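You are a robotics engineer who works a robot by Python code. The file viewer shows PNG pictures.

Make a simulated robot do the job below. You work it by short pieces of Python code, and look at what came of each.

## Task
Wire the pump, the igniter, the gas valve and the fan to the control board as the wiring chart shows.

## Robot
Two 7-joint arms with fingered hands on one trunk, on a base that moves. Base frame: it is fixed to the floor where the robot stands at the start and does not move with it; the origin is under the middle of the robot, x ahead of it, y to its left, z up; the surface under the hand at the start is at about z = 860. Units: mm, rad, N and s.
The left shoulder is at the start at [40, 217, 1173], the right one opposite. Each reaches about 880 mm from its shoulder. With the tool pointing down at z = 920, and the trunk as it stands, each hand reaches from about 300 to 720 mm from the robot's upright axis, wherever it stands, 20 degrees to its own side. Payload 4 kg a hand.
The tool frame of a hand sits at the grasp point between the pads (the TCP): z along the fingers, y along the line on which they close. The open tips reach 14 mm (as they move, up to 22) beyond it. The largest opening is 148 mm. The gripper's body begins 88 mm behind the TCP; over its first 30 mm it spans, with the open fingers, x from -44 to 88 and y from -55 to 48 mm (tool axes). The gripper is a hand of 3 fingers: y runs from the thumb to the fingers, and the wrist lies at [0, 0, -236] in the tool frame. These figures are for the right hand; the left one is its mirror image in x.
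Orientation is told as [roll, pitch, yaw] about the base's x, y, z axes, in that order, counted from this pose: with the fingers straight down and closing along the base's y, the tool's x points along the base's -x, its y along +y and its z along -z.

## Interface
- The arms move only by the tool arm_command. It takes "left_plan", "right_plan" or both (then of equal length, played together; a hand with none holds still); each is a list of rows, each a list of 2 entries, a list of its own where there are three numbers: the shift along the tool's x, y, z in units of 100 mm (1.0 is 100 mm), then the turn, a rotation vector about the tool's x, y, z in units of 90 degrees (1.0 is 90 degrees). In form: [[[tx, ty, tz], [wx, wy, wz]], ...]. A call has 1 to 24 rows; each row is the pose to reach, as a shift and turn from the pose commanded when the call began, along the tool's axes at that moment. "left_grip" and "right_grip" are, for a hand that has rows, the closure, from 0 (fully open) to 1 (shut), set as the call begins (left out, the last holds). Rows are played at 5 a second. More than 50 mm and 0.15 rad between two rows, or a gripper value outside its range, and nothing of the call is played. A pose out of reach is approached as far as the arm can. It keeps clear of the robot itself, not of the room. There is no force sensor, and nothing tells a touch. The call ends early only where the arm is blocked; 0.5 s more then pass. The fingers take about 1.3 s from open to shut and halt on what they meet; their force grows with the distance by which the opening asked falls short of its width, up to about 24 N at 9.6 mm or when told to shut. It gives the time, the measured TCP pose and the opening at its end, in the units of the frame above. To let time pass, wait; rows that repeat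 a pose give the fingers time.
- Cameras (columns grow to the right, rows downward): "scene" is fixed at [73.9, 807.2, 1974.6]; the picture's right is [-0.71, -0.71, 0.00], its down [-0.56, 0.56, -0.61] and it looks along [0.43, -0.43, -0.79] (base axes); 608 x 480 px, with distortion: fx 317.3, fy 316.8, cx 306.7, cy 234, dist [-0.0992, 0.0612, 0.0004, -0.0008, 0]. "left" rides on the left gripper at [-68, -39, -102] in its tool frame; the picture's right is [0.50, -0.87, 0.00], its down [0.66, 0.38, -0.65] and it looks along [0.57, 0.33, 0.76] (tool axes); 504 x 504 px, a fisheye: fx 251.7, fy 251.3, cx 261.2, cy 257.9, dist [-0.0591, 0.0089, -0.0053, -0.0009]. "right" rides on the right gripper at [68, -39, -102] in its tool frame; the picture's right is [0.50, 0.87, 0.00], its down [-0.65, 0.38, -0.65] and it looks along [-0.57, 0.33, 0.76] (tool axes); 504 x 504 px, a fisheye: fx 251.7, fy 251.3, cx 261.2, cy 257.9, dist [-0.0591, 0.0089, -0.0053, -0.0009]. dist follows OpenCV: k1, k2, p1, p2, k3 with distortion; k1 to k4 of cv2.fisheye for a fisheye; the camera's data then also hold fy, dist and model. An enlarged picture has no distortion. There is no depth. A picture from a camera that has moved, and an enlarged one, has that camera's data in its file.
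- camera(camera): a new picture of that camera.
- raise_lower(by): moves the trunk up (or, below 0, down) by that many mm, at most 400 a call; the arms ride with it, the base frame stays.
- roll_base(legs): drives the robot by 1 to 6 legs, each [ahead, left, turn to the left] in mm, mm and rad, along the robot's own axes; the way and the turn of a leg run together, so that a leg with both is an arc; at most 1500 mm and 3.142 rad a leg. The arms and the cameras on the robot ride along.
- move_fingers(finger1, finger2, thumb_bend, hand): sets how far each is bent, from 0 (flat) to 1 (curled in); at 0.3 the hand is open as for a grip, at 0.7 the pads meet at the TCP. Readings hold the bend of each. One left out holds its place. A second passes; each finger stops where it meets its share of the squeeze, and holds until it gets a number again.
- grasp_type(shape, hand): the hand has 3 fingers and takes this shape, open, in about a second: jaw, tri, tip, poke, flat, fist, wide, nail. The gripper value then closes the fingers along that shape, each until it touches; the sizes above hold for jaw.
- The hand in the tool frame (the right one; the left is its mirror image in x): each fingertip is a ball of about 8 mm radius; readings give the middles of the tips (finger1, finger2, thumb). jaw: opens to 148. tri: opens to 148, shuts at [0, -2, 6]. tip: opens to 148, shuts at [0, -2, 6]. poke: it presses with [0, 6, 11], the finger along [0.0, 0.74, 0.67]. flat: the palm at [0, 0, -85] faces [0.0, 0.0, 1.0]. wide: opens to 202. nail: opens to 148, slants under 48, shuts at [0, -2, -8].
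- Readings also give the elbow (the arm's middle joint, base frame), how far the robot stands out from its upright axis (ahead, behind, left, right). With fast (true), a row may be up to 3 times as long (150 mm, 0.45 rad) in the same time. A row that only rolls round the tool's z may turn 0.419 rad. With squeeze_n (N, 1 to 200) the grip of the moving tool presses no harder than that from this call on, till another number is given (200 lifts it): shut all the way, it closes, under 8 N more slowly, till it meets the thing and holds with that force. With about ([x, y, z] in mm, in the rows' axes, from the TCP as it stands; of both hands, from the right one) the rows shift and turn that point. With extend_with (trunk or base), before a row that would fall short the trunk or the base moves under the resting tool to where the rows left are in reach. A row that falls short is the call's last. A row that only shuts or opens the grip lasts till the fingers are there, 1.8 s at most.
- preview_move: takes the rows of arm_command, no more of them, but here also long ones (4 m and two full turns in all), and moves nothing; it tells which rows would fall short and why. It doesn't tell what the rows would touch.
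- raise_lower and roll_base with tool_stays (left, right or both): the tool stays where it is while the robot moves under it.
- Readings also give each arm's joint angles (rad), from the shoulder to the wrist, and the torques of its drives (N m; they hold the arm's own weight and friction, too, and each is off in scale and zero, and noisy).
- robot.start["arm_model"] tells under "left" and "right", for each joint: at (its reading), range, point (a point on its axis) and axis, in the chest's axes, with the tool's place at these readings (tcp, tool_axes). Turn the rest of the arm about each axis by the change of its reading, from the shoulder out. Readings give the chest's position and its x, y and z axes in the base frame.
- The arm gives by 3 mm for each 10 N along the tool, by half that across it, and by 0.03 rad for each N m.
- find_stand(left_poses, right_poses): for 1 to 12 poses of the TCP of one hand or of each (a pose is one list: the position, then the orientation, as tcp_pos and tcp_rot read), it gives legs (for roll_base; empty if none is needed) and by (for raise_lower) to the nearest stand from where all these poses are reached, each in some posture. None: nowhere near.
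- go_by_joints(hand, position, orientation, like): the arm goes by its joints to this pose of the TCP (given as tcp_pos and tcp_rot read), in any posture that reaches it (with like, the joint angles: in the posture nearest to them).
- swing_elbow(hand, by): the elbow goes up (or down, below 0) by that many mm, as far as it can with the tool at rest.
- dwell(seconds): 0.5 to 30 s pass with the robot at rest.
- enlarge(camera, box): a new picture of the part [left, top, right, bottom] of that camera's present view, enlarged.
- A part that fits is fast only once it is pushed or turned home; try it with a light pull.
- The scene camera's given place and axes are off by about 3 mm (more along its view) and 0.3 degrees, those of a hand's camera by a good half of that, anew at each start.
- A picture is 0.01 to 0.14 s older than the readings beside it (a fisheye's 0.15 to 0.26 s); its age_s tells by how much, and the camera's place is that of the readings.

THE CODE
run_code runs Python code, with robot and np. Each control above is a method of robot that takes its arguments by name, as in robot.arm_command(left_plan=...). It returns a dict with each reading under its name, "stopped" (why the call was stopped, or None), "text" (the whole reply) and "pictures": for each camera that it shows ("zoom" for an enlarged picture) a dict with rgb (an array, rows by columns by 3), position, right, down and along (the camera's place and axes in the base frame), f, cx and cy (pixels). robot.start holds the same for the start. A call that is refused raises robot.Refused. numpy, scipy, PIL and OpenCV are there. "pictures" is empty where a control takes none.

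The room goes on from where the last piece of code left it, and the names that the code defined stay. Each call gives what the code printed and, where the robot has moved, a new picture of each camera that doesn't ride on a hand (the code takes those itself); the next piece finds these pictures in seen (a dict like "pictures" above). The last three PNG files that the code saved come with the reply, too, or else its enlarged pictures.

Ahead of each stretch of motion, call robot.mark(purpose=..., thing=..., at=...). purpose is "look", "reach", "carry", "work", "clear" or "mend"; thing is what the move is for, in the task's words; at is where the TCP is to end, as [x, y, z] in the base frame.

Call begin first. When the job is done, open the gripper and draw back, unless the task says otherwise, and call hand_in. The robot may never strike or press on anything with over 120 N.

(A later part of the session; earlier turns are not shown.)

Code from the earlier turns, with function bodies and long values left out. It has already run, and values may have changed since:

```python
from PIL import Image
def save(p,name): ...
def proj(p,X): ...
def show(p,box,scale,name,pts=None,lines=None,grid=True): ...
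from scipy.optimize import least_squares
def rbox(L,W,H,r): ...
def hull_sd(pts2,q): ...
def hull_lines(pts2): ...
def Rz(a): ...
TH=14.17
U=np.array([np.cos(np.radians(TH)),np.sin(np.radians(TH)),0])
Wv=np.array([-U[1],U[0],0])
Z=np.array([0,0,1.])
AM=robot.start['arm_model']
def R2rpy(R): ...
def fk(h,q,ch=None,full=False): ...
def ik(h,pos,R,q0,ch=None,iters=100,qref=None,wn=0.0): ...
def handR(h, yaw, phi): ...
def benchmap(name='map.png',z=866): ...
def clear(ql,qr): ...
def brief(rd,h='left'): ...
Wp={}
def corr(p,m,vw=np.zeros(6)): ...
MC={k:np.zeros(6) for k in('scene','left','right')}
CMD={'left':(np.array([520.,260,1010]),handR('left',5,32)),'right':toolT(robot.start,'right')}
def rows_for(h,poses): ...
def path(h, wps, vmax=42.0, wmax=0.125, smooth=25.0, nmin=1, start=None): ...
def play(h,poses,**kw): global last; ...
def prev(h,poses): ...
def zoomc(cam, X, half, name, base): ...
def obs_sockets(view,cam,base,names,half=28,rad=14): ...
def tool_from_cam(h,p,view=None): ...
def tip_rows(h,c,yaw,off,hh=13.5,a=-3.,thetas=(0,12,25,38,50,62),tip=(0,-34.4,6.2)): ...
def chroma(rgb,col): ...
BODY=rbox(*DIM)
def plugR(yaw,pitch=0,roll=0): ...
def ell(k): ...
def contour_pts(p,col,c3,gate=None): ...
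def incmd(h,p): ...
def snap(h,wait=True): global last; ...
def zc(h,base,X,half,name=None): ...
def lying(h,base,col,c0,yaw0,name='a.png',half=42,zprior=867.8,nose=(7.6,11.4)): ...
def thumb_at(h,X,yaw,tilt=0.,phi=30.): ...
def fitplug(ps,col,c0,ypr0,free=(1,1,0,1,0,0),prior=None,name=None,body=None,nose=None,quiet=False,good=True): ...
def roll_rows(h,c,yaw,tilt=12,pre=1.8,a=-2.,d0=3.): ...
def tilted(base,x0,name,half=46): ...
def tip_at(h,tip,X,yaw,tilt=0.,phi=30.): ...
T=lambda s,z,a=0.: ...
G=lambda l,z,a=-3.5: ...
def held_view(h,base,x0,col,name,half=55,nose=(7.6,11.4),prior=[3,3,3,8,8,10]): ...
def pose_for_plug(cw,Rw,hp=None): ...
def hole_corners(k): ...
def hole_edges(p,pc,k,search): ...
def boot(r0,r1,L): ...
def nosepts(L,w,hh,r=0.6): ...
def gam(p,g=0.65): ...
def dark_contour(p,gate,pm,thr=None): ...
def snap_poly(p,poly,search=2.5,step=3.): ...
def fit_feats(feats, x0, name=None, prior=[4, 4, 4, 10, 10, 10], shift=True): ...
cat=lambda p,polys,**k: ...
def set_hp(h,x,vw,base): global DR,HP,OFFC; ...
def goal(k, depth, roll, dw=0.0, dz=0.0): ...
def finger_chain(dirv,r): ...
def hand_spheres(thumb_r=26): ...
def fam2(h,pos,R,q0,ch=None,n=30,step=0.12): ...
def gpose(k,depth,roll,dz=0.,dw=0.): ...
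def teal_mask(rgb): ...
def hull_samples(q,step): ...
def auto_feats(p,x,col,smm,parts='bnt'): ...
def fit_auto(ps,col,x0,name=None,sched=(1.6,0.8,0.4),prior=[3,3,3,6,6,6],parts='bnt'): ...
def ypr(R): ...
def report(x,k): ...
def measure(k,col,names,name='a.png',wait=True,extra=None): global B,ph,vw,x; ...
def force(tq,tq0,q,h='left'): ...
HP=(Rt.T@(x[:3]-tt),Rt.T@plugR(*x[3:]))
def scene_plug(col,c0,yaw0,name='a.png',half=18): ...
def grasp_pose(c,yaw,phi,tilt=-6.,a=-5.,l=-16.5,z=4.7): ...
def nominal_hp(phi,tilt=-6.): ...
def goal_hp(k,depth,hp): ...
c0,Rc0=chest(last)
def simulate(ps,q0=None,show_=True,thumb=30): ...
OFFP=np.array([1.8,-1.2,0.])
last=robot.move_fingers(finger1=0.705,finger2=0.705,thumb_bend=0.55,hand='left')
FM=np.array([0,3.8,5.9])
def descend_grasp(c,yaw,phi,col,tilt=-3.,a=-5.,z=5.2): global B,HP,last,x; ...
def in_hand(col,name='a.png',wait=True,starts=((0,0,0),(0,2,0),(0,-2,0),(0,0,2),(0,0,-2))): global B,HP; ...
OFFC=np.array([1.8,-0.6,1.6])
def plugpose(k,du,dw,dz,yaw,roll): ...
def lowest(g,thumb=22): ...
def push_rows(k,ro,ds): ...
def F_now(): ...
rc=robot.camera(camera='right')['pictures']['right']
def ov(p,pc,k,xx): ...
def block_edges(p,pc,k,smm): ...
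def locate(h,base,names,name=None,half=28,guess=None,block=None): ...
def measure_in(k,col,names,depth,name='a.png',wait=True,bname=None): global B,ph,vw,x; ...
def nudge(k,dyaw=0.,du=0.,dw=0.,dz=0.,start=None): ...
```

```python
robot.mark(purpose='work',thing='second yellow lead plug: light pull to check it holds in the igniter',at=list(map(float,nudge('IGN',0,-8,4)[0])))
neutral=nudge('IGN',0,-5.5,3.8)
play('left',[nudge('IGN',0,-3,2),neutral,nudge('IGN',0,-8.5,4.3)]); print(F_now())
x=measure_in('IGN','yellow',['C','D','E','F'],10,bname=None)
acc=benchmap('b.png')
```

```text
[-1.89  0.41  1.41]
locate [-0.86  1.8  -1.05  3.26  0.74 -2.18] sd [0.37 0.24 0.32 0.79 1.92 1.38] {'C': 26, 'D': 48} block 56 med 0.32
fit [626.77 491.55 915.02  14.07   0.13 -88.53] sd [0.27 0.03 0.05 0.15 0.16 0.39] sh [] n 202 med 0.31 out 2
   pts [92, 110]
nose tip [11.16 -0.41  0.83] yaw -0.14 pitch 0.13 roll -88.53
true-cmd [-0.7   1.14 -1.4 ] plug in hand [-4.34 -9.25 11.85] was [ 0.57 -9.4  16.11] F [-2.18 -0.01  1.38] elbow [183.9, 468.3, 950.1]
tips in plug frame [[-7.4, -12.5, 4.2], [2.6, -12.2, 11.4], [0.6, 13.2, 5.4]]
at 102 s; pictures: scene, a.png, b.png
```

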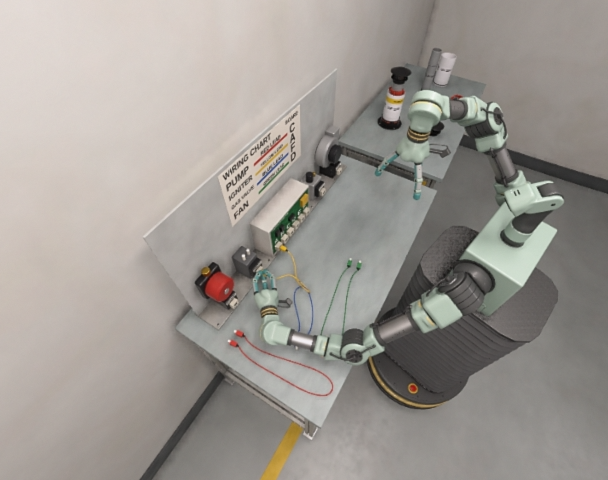

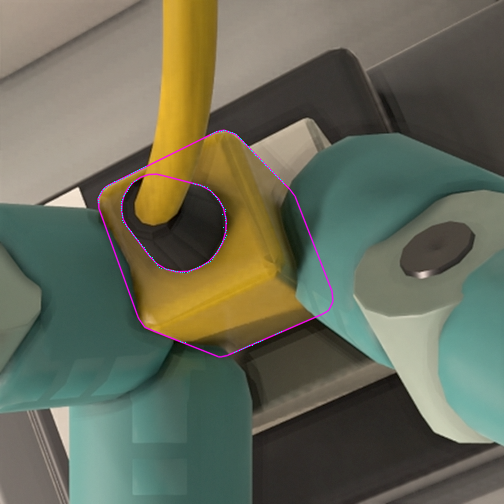

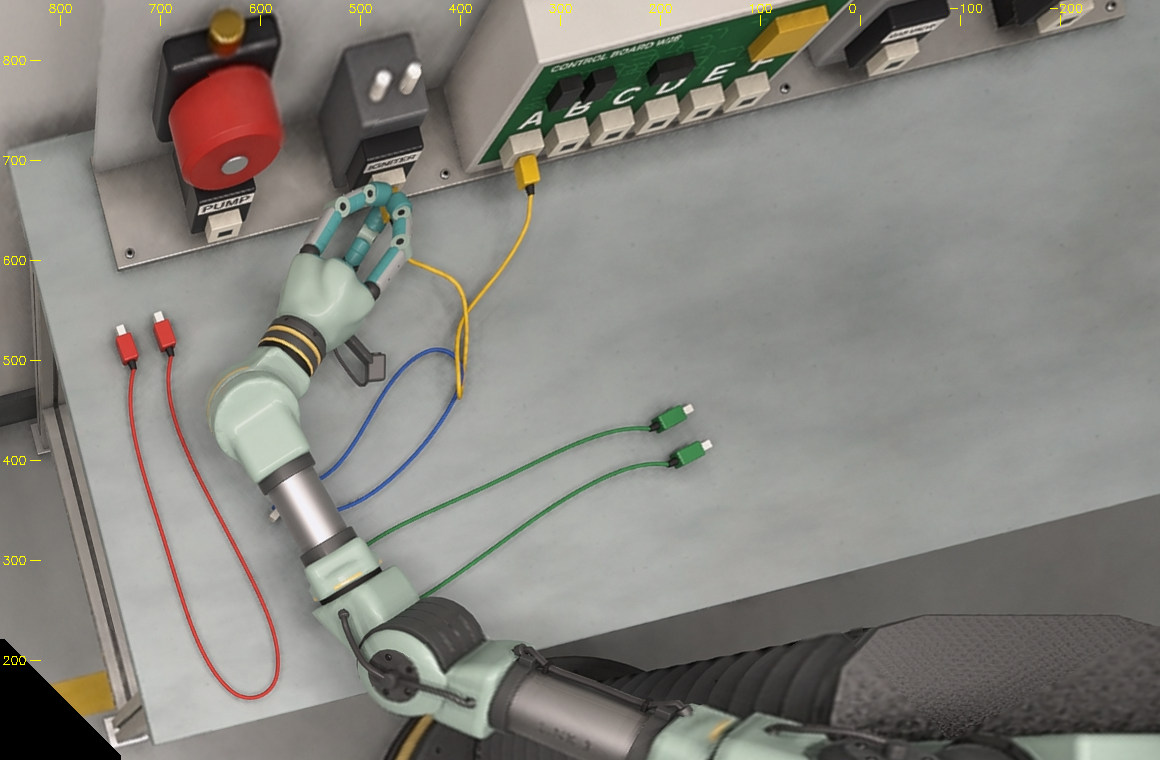

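```python
def release_retreat(k,what,thumb=0.60,fin=0.70,back=(40,14,22)):
    global last
    t0,R0n=nudge(k,0,1.5,-0.3)
    ret1=(t0-14*R0n[:,2]-3*U+[0,0,2],R0n); ret2=(t0-back[0]*R0n[:,2]-back[1]*U+[0,0,back[2]],R0n)
    robot.mark(purpose='clear',thing=what,at=list(map(float,ret2[0])))
    play('left',[(t0,R0n)])
    last=robot.move_fingers(finger1=fin,finger2=fin,thumb_bend=thumb,hand='left'); print('released',last['left_fingertips'],F_now())
    return [(t0-3*R0n[:,2]-1.5*U+[0,0,2],R0n),ret1],ret2
rows,ret2=release_retreat('IGN','second yellow lead plug in the igniter')
play('left',rows+[((rows[-1][0]+ret2[0])/2,ret2[1]),ret2]); brief(last)
def seated(k,col,name=None,use_right=True,vr=None):
    sc=robot.camera(camera='scene')['pictures']['scene']; ps_=[corr(zoomc('scene',Wp[k]-12*U,13,None,sc),MC['scene'])]
    if vr is not None: ps_.append(corr(zoomc('right',Wp[k]-12*U,16,None,rc),MC['right'],vr))
    Es=[contour_pts(p,col,Wp[k]-13*U,proj(p,rbox(30,19,19,2)@Rz(TH).T+Wp[k]-13*U)) for p in ps_]
    def pose(z):
        Rp=plugR(TH+z[1],z[2],-90); return Wp[k]+z[3]*Wv+z[4]*Z+(z[0]-23)*Rp[:,0],Rp
    def res(z):
        c_,Rp=pose(z); r=np.concatenate([hull_sd(proj(p,BODY@Rp.T+c_),E)/0.5 for p,(E,pm) in zip(ps_,Es)])
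        return np.r_[np.sign(r)*1.5*np.sqrt(np.log1p((r/1.5)**2))*0.4,z[1]/2,z[2]/2,z[3]/0.3,z[4]/0.3]
    s=least_squares(res,[10,0,0,0,0.]); c_,Rp=pose(s.x); sd=np.sqrt(np.diag(np.linalg.inv(s.jac.T@s.jac)))
    print(k,'depth,yaw,pitch,w,z',s.x,'sd',sd)
    return np.hstack([np.pad(show(gam(p,0.85),(p['rgb'].shape[1]//2-130,110,p['rgb'].shape[1]//2+130,370),2,None,lines=hull_lines(proj(p,BODY@Rp.T+c_)) if name else None,grid=False),0) for p in ps_])
rc=robot.camera(camera='right')['pictures']['right']; vr=locate('right',rc,['B','C','D','E','F','GAS','PUMP'],half=20)
Image.fromarray(np.vstack([seated('A','yellow',vr=vr),seated('IGN','yellow',vr=vr)])).save('a.png')
_=seated('A','yellow'); _=seated('IGN','yellow')
```

```text
released [[-7.3, 3.0, 3.5], [7.1, 2.2, 5.4], [-0.4, -29.7, 7.6]] [ 1.86 -0.97 -1.99]
None t 106.3 [573.4, 518.4, 949.3] [1.531, -0.026, -2.14] q [0.297, 0.829, 0.26, 1.105, 2.48, -1.285, -1.031] elb [136.2, 490.1, 952.7] tips [[-7.8, 2.9, 6.4], [7.5, 3.7, 6.3], [0.5, -25.9, 5.6]] tq [10.75, 13.47, 4.52, 4.19, 0.77, 0.35, -0.15] chest [3.6, 3.5, 1172.5]
locate [-1.65  1.07 -0.58  0.37 -0.13  1.69] sd [0.83 0.78 0.73 0.98 1.61 0.76] {'B': 48, 'C': 48, 'D': 48, 'E': 48, 'F': 48, 'GAS': 48, 'PUMP': 2} block 0 med 0.43
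A depth,yaw,pitch,w,z [ 9.51 -0.58 -3.51 -0.05 -0.21] sd [0.07 0.32 0.56 0.08 0.14]
IGN depth,yaw,pitch,w,z [10.07  0.64  0.25 -0.15  0.07] sd [0.07 0.3  0.53 0.07 0.13]
A depth,yaw,pitch,w,z [ 9.29 -1.33 -2.33  0.01 -0.06] sd [0.17 0.58 1.02 0.16 0.27]
IGN depth,yaw,pitch,w,z [10.06  0.59  0.14 -0.18  0.04] sd [0.18 0.48 1.05 0.14 0.28]
at 106 s; pictures: scene, a.png
```

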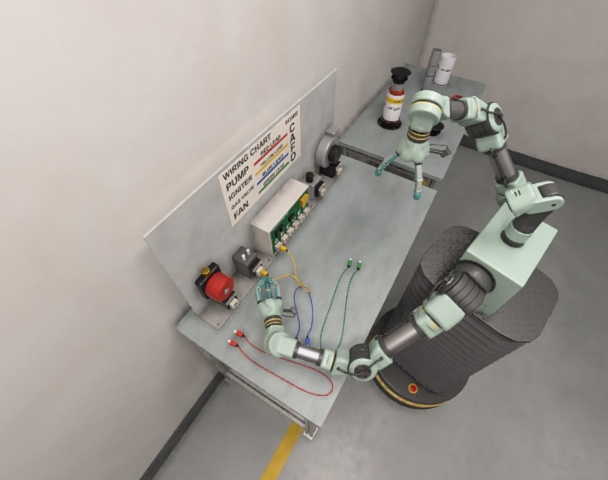

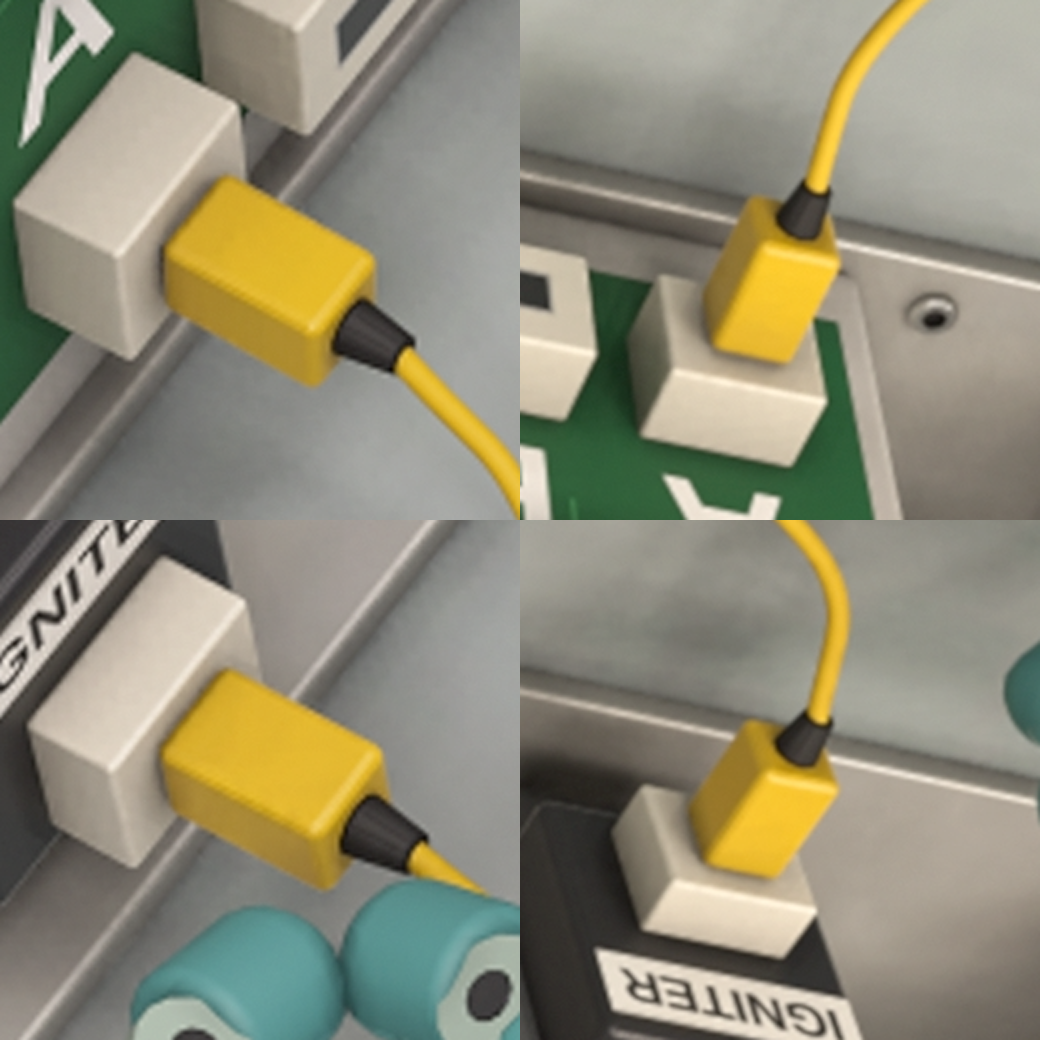

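```python
sc=robot.camera(camera='scene')['pictures']['scene']
a=zoomc('scene',np.array([520,410,875.]),32,'s6',sc); b=zoomc('right',np.array([520,410,875.]),48,'r6',rc)
show(a,(0,0,608,480),1.5,'a.png'); show(b,(0,0,504,504),1.5,'b.png')
for phi in (30,35):
    t,R=grasp_pose(Wp['b1'],139.4,phi,-3); print(phi)
    for q in fam2('left',t,R,np.array([1.61,1.15,-1.97,1.46,2.18,-2.23,1.96]),n=8,step=0.25)[::2]: print(q,fk('left',q,None,True)[2][3].round())
```

```text
30
[ 1.97  1.07 -2.55  1.44  2.23 -1.79  1.66] [ 224.  531. 1224.]
[ 1.83  1.14 -2.28  1.44  2.2  -1.96  1.75] [ 212.  541. 1198.]
[ 1.6   1.2  -1.91  1.44  2.19 -2.17  1.85] [ 200.  548. 1166.]
[ 1.34  1.21 -1.55  1.44  2.2  -2.37  1.95] [ 193.  550. 1138.]
[ 1.1   1.19 -1.2   1.44  2.25 -2.58  2.08] [ 188.  547. 1110.]
[ 0.93  1.16 -0.93  1.44  2.37 -2.84  2.26] [ 186.  543. 1086.]
35
[ 1.92  1.02 -2.55  1.4   2.25 -1.85  1.7 ] [ 243.  520. 1221.]
[ 1.81  1.08 -2.33  1.4   2.23 -2.    1.78] [ 231.  530. 1199.]
[ 1.6   1.14 -1.96  1.4   2.22 -2.23  1.9 ] [ 217.  539. 1166.]
[ 1.36  1.16 -1.6   1.4   2.24 -2.45  2.03] [ 209.  542. 1136.]
[ 1.14  1.15 -1.27  1.4   2.31 -2.7   2.19] [ 203.  540. 1108.]
at 106 s; pictures: a.png, b.png
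```

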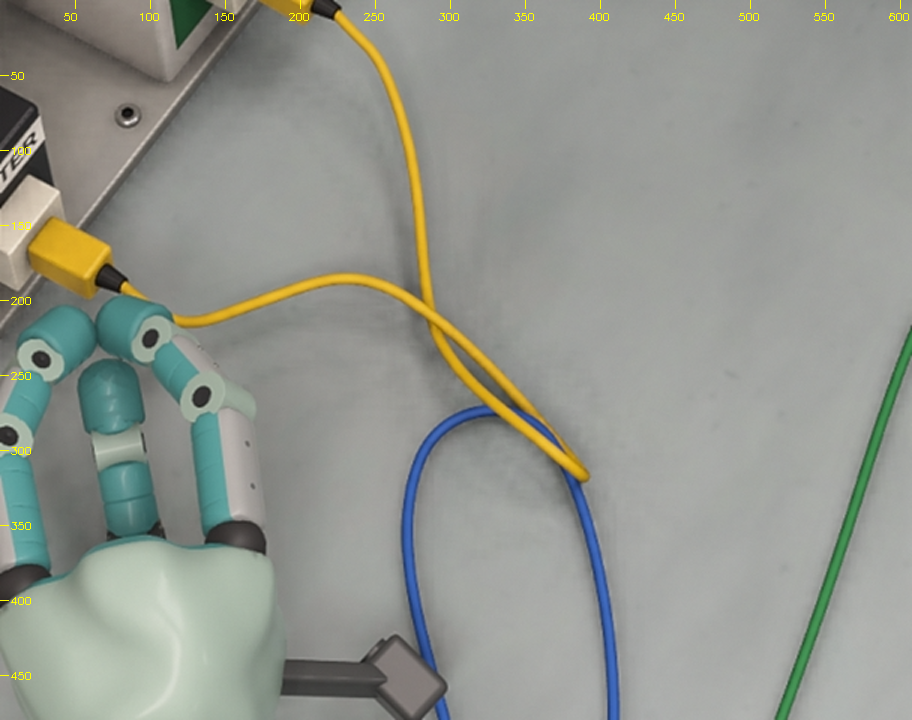

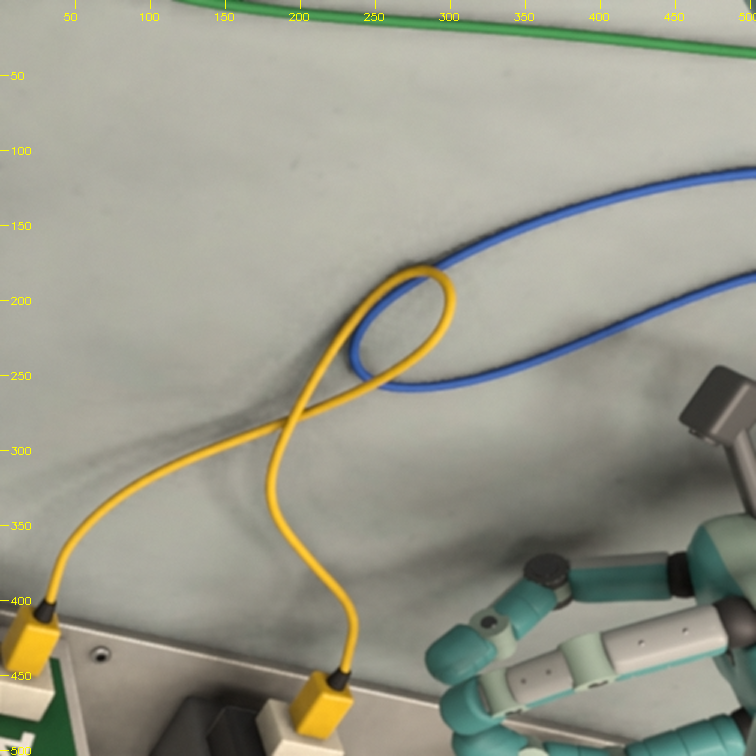

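```python
def nominal_hp(phi,elev=4.):
    t,R=grasp_pose(np.zeros(3),0,phi,-elev,a=-4.5,l=-12.3,z=6.5); return (R.T@(-t),R.T)
c0=np.array([4.5,2,1173.]); lim=np.array(AM['left']['range'])
def allsols(t,R,ch=None,n=14,zs=(1180,1130,1080,1030,980)):
    found=[]
    for q5 in (-2,-0.5,1,2.3):
      for q6 in (-0.8,0.8):
        for q7 in (-2,0,2):
          for base in ([1.5,0.6,-1.7,1.2],[0.9,0.5,-0.8,1.2]):
            q,e,er=ik('left',t,R,np.array(base+[q5,q6,q7]),ch,40)
            if e<0.5 and er<0.01 and not any(np.abs(np.array(F)-q).max(1).min()<0.25 for F in found): found.append(fam2('left',t,R,q,ch,n=22,step=0.2))
    for F in found:
        F=np.array(F); el=np.array([fk('left',q,ch,True)[2][3] for q in F]); ok=(F[:,2]<0.2)
        for z in zs:
            if not ok.any(): break
            i=np.argmin(abs(el[:,2]-z)+1e3*(~ok))
            if abs(el[i,2]-z)<22: print('    ',F[i],el[i].round())
        print('    --')
for phi in (30,):
  hp=nominal_hp(phi)
  for k in ['GAS','F','D']:
    print(phi,k); allsols(*goal_hp(k,10,hp),ch=(c0,Rc0))
```

```text
30 GAS
     [ 1.51  0.25 -2.44  1.08 -1.08 -0.87 -2.81] [ 397.  289. 1126.]
     [ 1.32  0.38 -1.95  1.08 -1.54 -0.54 -2.94] [ 377.  326. 1076.]
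     [ 1.14  0.41 -1.54  1.08 -2.12 -0.3  -2.78] [ 357.  334. 1029.]
     [ 1.03  0.39 -1.29  1.08 -2.84 -0.21 -2.29] [ 344.  330. 1001.]
    --
     [ 1.5   0.26 -2.43  1.08  1.6   0.86 -0.13] [ 397.  290. 1126.]
     [ 1.35  0.37 -2.01  1.08  1.36  0.58 -0.09] [ 380.  323. 1082.]
     [ 1.15  0.41 -1.56  1.08  0.9   0.31  0.19] [ 358.  334. 1031.]
     [ 0.96  0.37 -1.12  1.08 -0.45  0.22  1.26] [335. 322. 982.]
    --
     [ 0.95  0.36 -1.1   1.08  2.77 -0.22 -1.74] [334. 322. 981.]
    --
30 F
     [ 1.51  0.6  -2.37  1.24 -1.42 -0.9  -2.69] [ 353.  404. 1131.]
     [ 1.29  0.7  -1.89  1.24 -1.91 -0.6  -2.65] [ 324.  431. 1081.]
     [ 1.04  0.72 -1.41  1.24 -2.63 -0.41 -2.28] [ 298.  434. 1029.]
    --
     [ 1.49  0.61 -2.32  1.24  1.22  0.86 -0.01] [ 350.  408. 1126.]
     [ 1.31  0.7  -1.92  1.24  0.95  0.62  0.16] [ 326.  430. 1085.]
     [ 1.05  0.72 -1.42  1.24  0.33  0.41  0.64] [ 299.  434. 1031.]
     [ 0.84  0.66 -0.99  1.24 -0.55  0.41  1.29] [279. 419. 982.]
    --
     [ 0.84  0.66 -0.99  1.24  2.8  -0.42 -1.64] [279. 419. 982.]
    --
30 D
     [ 1.5   0.75 -2.36  1.21 -1.63 -0.98 -2.5 ] [ 319.  451. 1130.]
     [ 1.21  0.86 -1.75  1.21 -2.26 -0.69 -2.33] [ 282.  474. 1075.]
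     [ 0.96  0.85 -1.28  1.21 -2.84 -0.59 -2.  ] [ 261.  473. 1030.]
    --
     [ 1.49  0.76 -2.34  1.21  0.98  0.96  0.13] [ 317.  453. 1128.]
     [ 1.24  0.86 -1.82  1.21  0.59  0.71  0.41] [ 286.  473. 1081.]
     [ 0.95  0.85 -1.26  1.21 -0.03  0.59  0.86] [ 260.  472. 1028.]
     [ 0.73  0.75 -0.77  1.21 -0.73  0.65  1.3 ] [243. 451. 977.]
    --
     [ 0.72  0.75 -0.75  1.21  2.71 -0.66 -1.48] [243. 449. 975.]
    --
at 106 s; pictures: none, as the robot has not moved
```

```python
def jpath(q0,q1,n=11,thumb=30,held=False):
    Sx=hand_spheres(thumb); a=fk('left',q0)[0]; d=fk('left',q1)[0]-a; qr=np.array(last['right_joint angles'])
    for s in np.linspace(0,1,n):
        q=q0+(q1-q0)*s; t,R,pts,ax=fk('left',q,None,True); Wd=Sx[:,:3]@R.T+t; k=np.clip((t-a)@d/(d@d),0,1)
        print('  %.1f'%s,t.round(),'axis',R[:,2],'dev',round(np.linalg.norm(t-a-k*d)),'low',(Wd[:,2]-Sx[:,3]).min().round(),'front',((Wd-Wp['A'])@U+Sx[:,3]).max().round(),'elb',pts[3].round(),'R',round(clear(q,qr)))
def goj(t,R,q1):
    global last
    last=robot.go_by_joints(hand='left',position=list(map(float,t)),orientation=list(map(float,R2rpy(R))),like=list(map(float,q1)))
    if not last['stopped']: CMD['left']=(np.array(t),R)
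    brief(last)
PHI=32.
gp=grasp_pose(Wp['b1']+OFFP,139.4,PHI,-4); hov=(gp[0]+[0,0,45],gp[1])
q1,e,er=ik('left',*hov,np.array([1.7,1.15,-2.0,1.45,2.2,-2.1,1.85])); print(q1,e)
qc=np.array(last['left_joint angles']); jpath(qc,q1)
```

```text
[ 1.79  1.17 -2.07  1.43  2.33 -2.29  1.91] 2.4306772165737088e-06
  0.0 [571. 518. 953.] axis [ 0.84 -0.54 -0.04] dev 0 low 890.0 front -39.0 elb [139. 492. 951.] R 243
  0.1 [588. 445. 957.] axis [ 0.7  -0.7  -0.16] dev 75 low 902.0 front -34.0 elb [170. 496. 972.] R 243
  0.2 [589. 391. 953.] axis [ 0.54 -0.78 -0.32] dev 129 low 909.0 front -38.0 elb [195. 500. 997.] R 243
  0.3 [578. 358. 942.] axis [ 0.37 -0.79 -0.49] dev 161 low 906.0 front -50.0 elb [ 215.  503. 1023.] R 243
  0.4 [559. 348. 926.] axis [ 0.22 -0.72 -0.66] dev 173 low 897.0 front -63.0 elb [ 229.  508. 1051.] R 243
  0.5 [536. 358. 911.] axis [ 0.09 -0.59 -0.8 ] dev 168 low 889.0 front -60.0 elb [ 237.  513. 1079.] R 243
  0.6 [510. 387. 900.] axis [-0.03 -0.42 -0.91] dev 152 low 881.0 front -61.0 elb [ 240.  518. 1107.] R 242
  0.7 [481. 429. 895.] axis [-0.14 -0.22 -0.96] dev 123 low 877.0 front -65.0 elb [ 238.  524. 1133.] R 241
  0.8 [448. 479. 898.] axis [-0.24 -0.03 -0.97] dev 85 low 880.0 front -73.0 elb [ 231.  530. 1157.] R 241
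  0.9 [411. 533. 907.] axis [-0.34  0.15 -0.93] dev 43 low 888.0 front -83.0 elb [ 220.  537. 1177.] R 241
  1.0 [370. 584. 923.] axis [-0.44  0.3  -0.85] dev 0 low 903.0 front -97.0 elb [ 206.  544. 1195.] R 242
at 106 s; pictures: none, as the robot has not moved
```

```python
t,R=CMD['left']
wp=[(t+[-40,15,45],tip_at('left',FM,t,5,55,40)[1]),(np.array([460,570,1010.]),tip_at('left',FM,t,55,15,25)[1]),(hov[0]+[20,-3,40],tip_at('left',FM,t,115,0,28)[1]),hov]
ps=path('left',wp,smooth=30,wmax=0.145); print(len(ps)); q=simulate(ps)
print(robot.preview_move(left_plan=rows_for('left',ps[1::2]+[ps[-1]]))['text'])
for i in (10,13,16):
    qm=simulate(ps[:i+1],show_=False); print(i,qm); jpath(qm,q1,6)
```

```text
24
[571. 520. 953.] [ 0.32  0.85  0.24  1.09  2.47 -1.31 -1.04] 0.0 elb [142. 497. 958.] low 892.0 front -38.0
[564. 523. 961.] [ 0.32  0.9   0.22  1.11  2.45 -1.35 -1.04] 0.0 elb [139. 508. 972.] low 904.0 front -44.0
[556. 526. 971.] [ 0.33  0.96  0.19  1.14  2.43 -1.4  -1.04] 0.0 elb [135. 521. 990.] low 919.0 front -51.0
[547. 529. 981.] [ 0.35  1.02  0.16  1.17  2.4  -1.45 -1.04] 0.0 elb [ 132.  532. 1008.] low 935.0 front -58.0
[537. 533. 990.] [ 0.35  1.09  0.13  1.23  2.36 -1.47 -1.02] 0.0 elb [ 125.  543. 1027.] low 952.0 front -67.0
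[526. 538. 996.] [ 0.27  1.17  0.14  1.36  2.26 -1.39 -0.93] 0.0 elb [ 105.  557. 1048.] low 959.0 front -76.0
[515. 543. 998.] [ 0.15  1.26  0.17  1.49  2.14 -1.29 -0.78] 0.0 elb [  86.  568. 1073.] low 963.0 front -84.0
[ 505.  548. 1001.] [ 0.03  1.35  0.2   1.6   2.02 -1.23 -0.6 ] 0.0 elb [  72.  576. 1101.] low 967.0 front -93.0
[ 495.  553. 1003.] [-0.08  1.44  0.26  1.68  1.91 -1.22 -0.4 ] 0.0 elb [  66.  581. 1129.] low 971.0 front -101.0
[ 484.  558. 1005.] [-0.16  1.5   0.3   1.75  1.81 -1.27 -0.19] 0.0 elb [  66.  583. 1152.] low 975.0 front -109.0
[ 474.  563. 1007.] [-0.2   1.58  0.3   1.81  1.76 -1.33  0.01] 0.0 elb [  71.  583. 1178.] low 980.0 front -117.0
[ 464.  568. 1008.] [-0.24  1.68  0.27  1.85  1.73 -1.37  0.19] 0.0 elb [  79.  581. 1210.] low 983.0 front -125.0
[ 454.  571. 1005.] [-0.29  1.77  0.24  1.87  1.72 -1.4   0.39] 0.0 elb [  91.  575. 1239.] low 982.0 front -133.0
[ 445.  573. 1000.] [-0.34  1.85  0.21  1.88  1.73 -1.41  0.57] 0.0 elb [ 103.  568. 1262.] low 978.0 front -142.0
[436. 574. 993.] [-0.4   1.92  0.2   1.88  1.75 -1.42  0.74] 0.0 elb [ 119.  559. 1282.] low 973.0 front -149.0
[427. 575. 987.] [-0.46  1.99  0.18  1.86  1.8  -1.44  0.88] 0.0 elb [ 136.  549. 1298.] low 968.0 front -157.0
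[418. 577. 981.] [-0.52  2.06  0.17  1.84  1.86 -1.45  1.01] 0.0 elb [ 154.  538. 1311.] low 963.0 front -165.0
[409. 578. 975.] [-0.58  2.12  0.16  1.8   1.94 -1.46  1.11] 0.0 elb [ 172.  527. 1320.] low 956.0 front -166.0
[400. 580. 969.] [-0.63  2.18  0.14  1.75  2.02 -1.47  1.2 ] 0.0 elb [ 189.  516. 1326.] low 950.0 front -154.0
[391. 581. 961.] [-0.69  2.22  0.13  1.69  2.12 -1.48  1.27] 0.0 elb [ 207.  506. 1327.] low 942.0 front -141.0
[384. 582. 951.] [-0.76  2.26  0.12  1.62  2.22 -1.5   1.33] 0.0 elb [ 224.  498. 1322.] low 931.0 front -127.0
[378. 583. 938.] [-0.84  2.29  0.11  1.54  2.32 -1.51  1.38] 0.0 elb [ 241.  491. 1313.] low 918.0 front -113.0
[373. 584. 928.] [-0.9   2.31  0.11  1.47  2.41 -1.53  1.41] 0.0 elb [ 254.  486. 1304.] low 908.0 front -102.0
[370. 584. 923.] [-0.93  2.32  0.11  1.43  2.46 -1.54  1.43] 0.0 elb [ 259.  484. 1298.] low 903.0 front -97.0
every row is in reach
left fingertips at the last pose, as now bent (base frame): [[374.0, 584.0, 913.0], [365.0, 593.0, 921.0], [350.0, 566.0, 919.0]]
10 [-0.2   1.58  0.3   1.81  1.76 -1.33  0.01]
  0.0 [ 474.  563. 1007.] axis [ 0.54  0.07 -0.84] dev 0 low 980.0 front -117.0 elb [  71.  583. 1178.] R 243
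  0.2 [431. 567. 931.] axis [ 0.33  0.02 -0.95] dev 33 low 906.0 front -153.0 elb [  76.  582. 1147.] R 243
  0.4 [404. 546. 876.] axis [ 0.1  -0.04 -0.99] dev 69 low 857.0 front -177.0 elb [ 102.  576. 1125.] R 243
  0.6 [389. 528. 853.] axis [-0.12 -0.02 -0.99] dev 91 low 836.0 front -147.0 elb [ 141.  567. 1123.] R 243
  0.8 [380. 539. 867.] axis [-0.3   0.11 -0.95] dev 72 low 848.0 front -118.0 elb [ 181.  556. 1147.] R 243
  1.0 [370. 584. 923.] axis [-0.44  0.3  -0.85] dev 0 low 903.0 front -97.0 elb [ 206.  544. 1195.] R 242
13 [-0.34  1.85  0.21  1.88  1.73 -1.41  0.57]
  0.0 [ 445.  573. 1000.] axis [ 0.32  0.31 -0.89] dev 0 low 978.0 front -142.0 elb [ 103.  568. 1262.] R 243
  0.2 [368. 622. 945.] axis [ 0.12  0.27 -0.96] dev 43 low 925.0 front -204.0 elb [  66.  581. 1219.] R 243
  0.4 [329. 610. 883.] axis [-0.06  0.14 -0.99] dev 63 low 865.0 front -207.0 elb [  69.  583. 1169.] R 243
  0.6 [328. 576. 848.] axis [-0.22  0.06 -0.97] dev 86 low 830.0 front -176.0 elb [ 108.  577. 1138.] R 243
  0.8 [348. 561. 859.] axis [-0.35  0.12 -0.93] dev 71 low 840.0 front -133.0 elb [ 162.  563. 1146.] R 243
  1.0 [370. 584. 923.] axis [-0.44  0.3  -0.85] dev 0 low 903.0 front -97.0 elb [ 206.  544. 1195.] R 242
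16 [-0.52  2.06  0.17  1.84  1.86 -1.45  1.01]
  0.0 [418. 577. 981.] axis [ 0.08  0.42 -0.9 ] dev 0 low 963.0 front -165.0 elb [ 154.  538. 1311.] R 241
  0.2 [315. 655. 962.] axis [-0.1   0.36 -0.93] dev 98 low 943.0 front -214.0 elb [  75.  568. 1275.] R 243
  0.4 [261. 649. 896.] axis [-0.23  0.17 -0.96] dev 130 low 877.0 front -228.0 elb [  50.  583. 1208.] R 243
  0.6 [270. 605. 846.] axis [-0.33  0.05 -0.94] dev 127 low 827.0 front -200.0 elb [  81.  582. 1153.] R 243
  0.8 [317. 574. 851.] axis [-0.41  0.1  -0.91] dev 90 low 831.0 front -146.0 elb [ 146.  568. 1145.] R 243
  1.0 [370. 584. 923.] axis [-0.44  0.3  -0.85] dev 0 low 903.0 front -97.0 elb [ 206.  544. 1195.] R 242
at 106 s; pictures: scene
```

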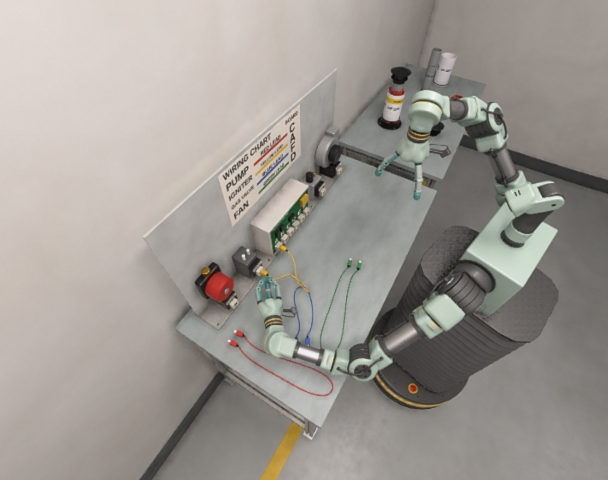

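```python
def jstats(q0,q1,n=13,thumb=30):
    Sx=hand_spheres(thumb); a=fk('left',q0)[0]; d=fk('left',q1)[0]-a; dev=0; low=9e9; fr=-9e9; L=0; pp=a; el=9e9
    for s in np.linspace(0,1,n):
        t,R,pts,ax=fk('left',q0+(q1-q0)*s,None,True); Wd=Sx[:,:3]@R.T+t; k=np.clip((t-a)@d/(d@d),0,1)
        dev=max(dev,np.linalg.norm(t-a-k*d)); low=min(low,(Wd[:,2]-Sx[:,3]).min()); fr=max(fr,((Wd-Wp['A'])@U+Sx[:,3]).max()); L+=np.linalg.norm(t-pp); pp=t; el=min(el,pts[3][2])
    return round(dev),round(low),round(fr),round(L),round(el)
for pos in [(470,540,990),(450,540,1020),(420,560,1000)]:
  for yw in (20,50,90):
    for q3 in (-1.2,-1.7):
        R=handR('left',yw,28); qm,e,er=ik('left',np.array(pos,float),R,np.array([1.0-(q3+1)*0.8,1.2,q3,1.7,1.7,-1.6,(yw-30)/55]))
        ps=path('left',[hov],start=(np.array(pos,float),R),wmax=0.145); qe=simulate(ps,qm,False)
        print(pos,yw,qm,jstats(qc,qm),len(ps),qe)
```

```text
(470, 540, 990) 20 [ 1.23  1.49 -1.12  1.88  1.71 -1.58 -0.34] (97, 890, -34, 258, 951) 16 [ 1.5   1.2  -1.64  1.43  2.39 -2.57  2.09]
(470, 540, 990) 20 [ 1.67  1.49 -1.6   1.88  1.71 -1.53 -0.35] (130, 890, -25, 322, 951) 16 [ 1.75  1.18 -2.    1.43  2.34 -2.33  1.93]
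(470, 540, 990) 50 [ 1.34  1.35 -1.21  1.89  1.73 -1.98  0.44] (116, 890, -36, 297, 951) 13 [ 1.55  1.2  -1.7   1.43  2.38 -2.52  2.06]
(470, 540, 990) 50 [ 1.74  1.36 -1.68  1.89  1.72 -1.85  0.42] (143, 890, -30, 350, 951) 13 [ 1.79  1.17 -2.07  1.43  2.33 -2.29  1.9 ]
(470, 540, 990) 90 [ 1.51  1.15 -1.41  1.68  2.06 -2.46  1.37] (153, 890, -38, 375, 951) 8 [ 1.57  1.2  -1.73  1.43  2.37 -2.5   2.04]
(470, 540, 990) 90 [ 1.8   1.15 -1.81  1.68  2.01 -2.21  1.26] (175, 890, -33, 419, 951) 8 [ 1.8   1.17 -2.08  1.43  2.33 -2.28  1.9 ]
(450, 540, 1020) 20 [ 1.29  1.53 -1.09  1.93  1.8  -1.68 -0.31] (110, 890, -35, 284, 951) 16 [ 1.49  1.2  -1.63  1.43  2.4  -2.58  2.09]
(450, 540, 1020) 20 [ 1.75  1.54 -1.57  1.93  1.8  -1.65 -0.32] (143, 890, -28, 347, 951) 16 [ 1.74  1.18 -1.99  1.43  2.34 -2.34  1.93]
(450, 540, 1020) 50 [ 1.41  1.39 -1.19  1.95  1.85 -2.09  0.49] (125, 890, -37, 318, 951) 13 [ 1.54  1.2  -1.7   1.43  2.38 -2.53  2.06]
(450, 540, 1020) 50 [ 1.81  1.4  -1.66  1.95  1.82 -1.97  0.46] (152, 890, -32, 369, 951) 13 [ 1.79  1.17 -2.07  1.43  2.33 -2.29  1.91]
(450, 540, 1020) 90 [ 1.61  1.2  -1.44  1.75  2.21 -2.58  1.47] (161, 890, -39, 396, 951) 8 [ 1.57  1.2  -1.74  1.43  2.37 -2.5   2.04]
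(450, 540, 1020) 90 [ 1.89  1.19 -1.82  1.75  2.12 -2.33  1.34] (180, 890, -34, 434, 951) 8 [ 1.8   1.17 -2.08  1.43  2.33 -2.28  1.9 ]
(420, 560, 1000) 20 [ 1.2   1.65 -1.11  1.97  1.76 -1.51 -0.41] (96, 890, -35, 294, 951) 16 [ 1.44  1.2  -1.55  1.43  2.42 -2.63  2.13]
(420, 560, 1000) 20 [ 1.71  1.64 -1.58  1.97  1.76 -1.57 -0.4 ] (129, 890, -28, 362, 951) 16 [ 1.7   1.19 -1.92  1.43  2.34 -2.38  1.96]
(420, 560, 1000) 50 [ 1.32  1.51 -1.19  2.01  1.77 -1.94  0.4 ] (108, 890, -37, 321, 951) 13 [ 1.5   1.2  -1.63  1.43  2.4  -2.57  2.09]
(420, 560, 1000) 50 [ 1.77  1.51 -1.66  2.01  1.76 -1.9   0.39] (136, 890, -32, 375, 951) 13 [ 1.75  1.18 -2.    1.43  2.34 -2.33  1.93]
(420, 560, 1000) 90 [ 1.51  1.3  -1.38  1.83  2.13 -2.5   1.4 ] (144, 890, -39, 390, 951) 8 [ 1.54  1.2  -1.69  1.43  2.38 -2.53  2.06]
(420, 560, 1000) 90 [ 1.85  1.3  -1.8   1.83  2.06 -2.3   1.3 ] (162, 890, -34, 430, 951) 8 [ 1.78  1.17 -2.05  1.43  2.33 -2.3   1.91]
at 106 s; pictures: none, as the robot has not moved
```

```python
t,R=CMD['left']
lead=path('left',[(t+[-45,18,50],tip_at('left',FM,t,5,60,40)[1])],wmax=0.145)
robot.mark(purpose='reach',thing='blue lead plug',at=list(map(float,gp[0])))
qm0=simulate(lead,show_=False)
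M=(np.array([440,555,1000.]),handR('left',70,28)); qm,e,er=ik('left',*M,np.array([1.6,1.3,-1.5,1.8,1.8,-2.1,0.9])); print(qm0,qm,e); jpath(qm0,qm,7)
st=jstats(qm0,qm); print(st)
if st[1]>930 and st[2]<-55:
    play('left',lead); brief(last)
    goj(*M,qm)
    ps=path('left',[(hov[0]+[12,-4,25],handR('left',122,31)),hov],wmax=0.145,smooth=15); simulate(ps[-1:]); play('left',ps); brief(last)
    last=robot.move_fingers(finger1=0.705,finger2=0.705,thumb_bend=0.565,hand='left')
    B=snap('left',False); save(B,'b.png'); print(last['left_fingertips'])
    c,yaw=lying('left',B,'blue',Wp['b1']+OFFP,139.4,nose=(8,12)); print(c,yaw)
```

```text
[ 0.37  1.09  0.14  1.18  2.44 -1.55 -1.04] [ 1.62  1.35 -1.51  1.89  1.89 -2.17  0.89] 1.6753931430862784e-07
  0.0 [530. 537. 999.] axis [ 0.7  -0.6  -0.38] dev 0 low 959.0 front -73.0 elb [ 128.  544. 1031.] R 243
  0.2 [534. 486. 994.] axis [ 0.54 -0.6  -0.59] dev 51 low 957.0 front -74.0 elb [ 151.  548. 1058.] R 243
  0.3 [525. 465. 987.] axis [ 0.4  -0.48 -0.78] dev 73 low 953.0 front -80.0 elb [ 166.  551. 1086.] R 243
  0.5 [509. 469. 981.] axis [ 0.3  -0.27 -0.92] dev 73 low 953.0 front -91.0 elb [ 173.  555. 1115.] R 243
  0.7 [488. 491. 981.] axis [ 0.23 -0.03 -0.97] dev 56 low 959.0 front -105.0 elb [ 171.  559. 1141.] R 243
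  0.8 [465. 522. 988.] axis [ 0.18  0.22 -0.96] dev 30 low 970.0 front -122.0 elb [ 163.  563. 1163.] R 243
  1.0 [ 440.  555. 1000.] axis [ 0.16  0.44 -0.88] dev 0 low 981.0 front -144.0 elb [ 150.  568. 1180.] R 243
(76, 952, -72, 208, 1031)
None t 108.0 [530.3, 537.0, 1000.1] [1.152, 0.324, -2.423] q [0.347, 1.101, 0.161, 1.204, 2.438, -1.545, -1.019] elb [125.1, 546.4, 1031.6] tips [[-7.8, 2.9, 6.4], [7.5, 3.7, 6.3], [0.5, -25.9, 5.6]] tq [9.65, 16.45, 5.69, 3.27, 0.54, 0.53, -0.06] chest [3.8, 1.7, 1172.2]
None t 111.5 [438.4, 556.7, 1000.3] [0.0, 0.485, -1.924] q [1.602, 1.36, -1.487, 1.904, 1.895, -2.183, 0.892] elb [146.1, 566.1, 1183.2] tips [[-7.8, 2.9, 6.4], [7.5, 3.7, 6.3], [0.5, -25.9, 5.6]] tq [10.95, -0.94, 6.92, -0.16, -0.54, -0.36, -0.1] chest [3.4, 3.3, 1174.2]
[370. 584. 923.] [ 1.63  1.19 -1.83  1.43  2.35 -2.43  1.99] 0.0 elb [ 202.  547. 1176.] low 903.0 front -97.0
None t 114.2 [370.9, 583.9, 923.6] [-0.077, 0.56, -0.747] q [1.651, 1.206, -1.85, 1.461, 2.36, -2.438, 2.018] elb [197.0, 545.0, 1180.2] tips [[-7.8, 2.9, 6.4], [7.5, 3.7, 6.3], [0.5, -25.9, 5.6]] tq [13.49, -2.54, 6.14, -0.97, -0.11, -0.42, -0.08] chest [3.7, 3.4, 1174.2]
[[-7.8, 2.9, 6.4], [7.5, 3.7, 6.3], [0.2, -33.4, 5.4]]
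fit [354.81 582.7  866.32 139.68   0.     0.  ] sd [0.11 0.15 0.15 0.15] n 268 inl 175 med 0.3
[355.33 582.03 867.06] 139.68103378530427
at 115 s; pictures: scene, b.png, a.png
```

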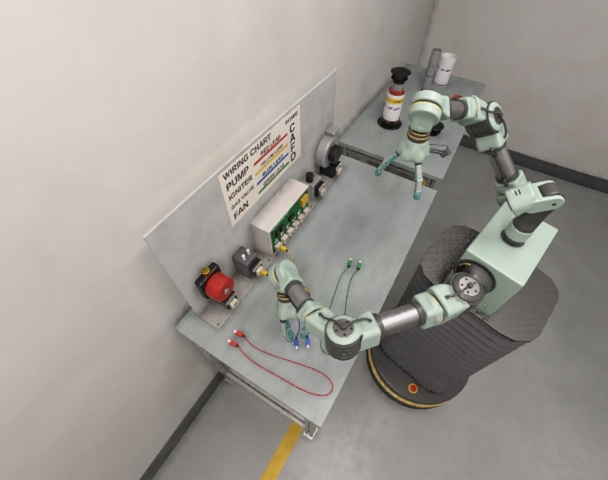

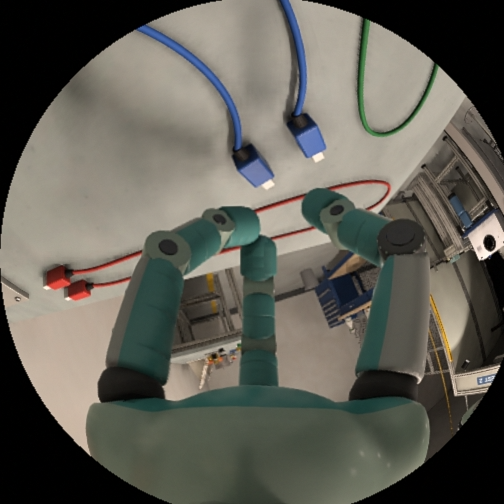

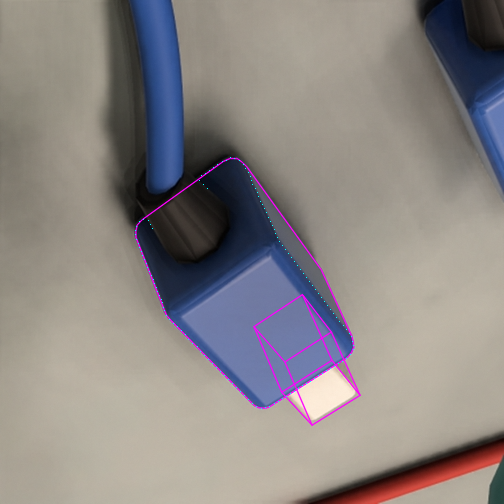

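```python
PHI=30.
def descend_grasp(c,yaw,phi,col,tilt=-4.,a=-4.,z=4.2,lopen=-18.5):
    global last,HP,B,x
    G=lambda l,dz:grasp_pose(c,yaw,phi,tilt,a,l,z+dz)
    play('left',path('left',[G(lopen,18),G(lopen,4),G(-16.8,0)],vmax=16,smooth=3),squeeze_n=200); brief(last)
    last=robot.move_fingers(finger1=0.72,finger2=0.72,thumb_bend=0.8,hand='left'); brief(last)
    t,R=CMD['left']; cw=np.array(c)+Rz(yaw)@[0.5,-4.3,0]; HP=(R.T@(cw-t),R.T@plugR(yaw-2,0,-2))
robot.mark(purpose='reach',thing='blue lead plug',at=list(map(float,grasp_pose(c,yaw,PHI)[0])))
descend_grasp(c,yaw,PHI,'blue')
x=in_hand('blue'); print(Rz(yaw).T@(x[:3]-c),x[3]-yaw)
```

```text
None t 116.7 [368.3, 587.0, 876.0] [-0.086, 0.522, -0.744] q [1.503, 1.208, -1.778, 1.421, 2.208, -2.248, 1.876] elb [198.5, 546.4, 1158.4] tips [[-7.3, 4.2, 6.3], [7.5, 3.7, 6.3], [0.2, -33.4, 5.4]] tq [11.92, 0.89, 6.12, -0.42, -0.32, -0.26, -0.17] chest [3.7, 3.2, 1174.2]
None t 117.9 [369.6, 588.1, 876.7] [-0.085, 0.521, -0.745] q [1.503, 1.208, -1.778, 1.417, 2.208, -2.246, 1.873] elb [198.5, 546.4, 1158.4] tips [[-5.5, 3.7, 3.5], [6.1, 4.5, 4.9], [-0.2, -23.3, 7.9]] tq [12.9, -0.04, 6.35, -0.26, -0.07, -0.33, -0.07] chest [3.8, 3.5, 1174.2]
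fit [358.62 583.97 868.06 133.27   0.15  -3.89] sd [0.25 0.3  0.21 0.2  0.16 0.4 ] sh [] n 168 med 0.49 out 4
   pts [84, 26, 58]
HP [ 0.32 -9.14 10.84] hand axis in plug frame [ 0.49  0.17 -0.85]
tips in plug frame [[-7.6, -13.7, 0.8], [2.7, -13.3, 7.0], [-3.3, 14.2, 4.6]]
[-1.26 -3.61  1.  ] -6.4087229810218105
at 119 s; pictures: scene, a.png
```

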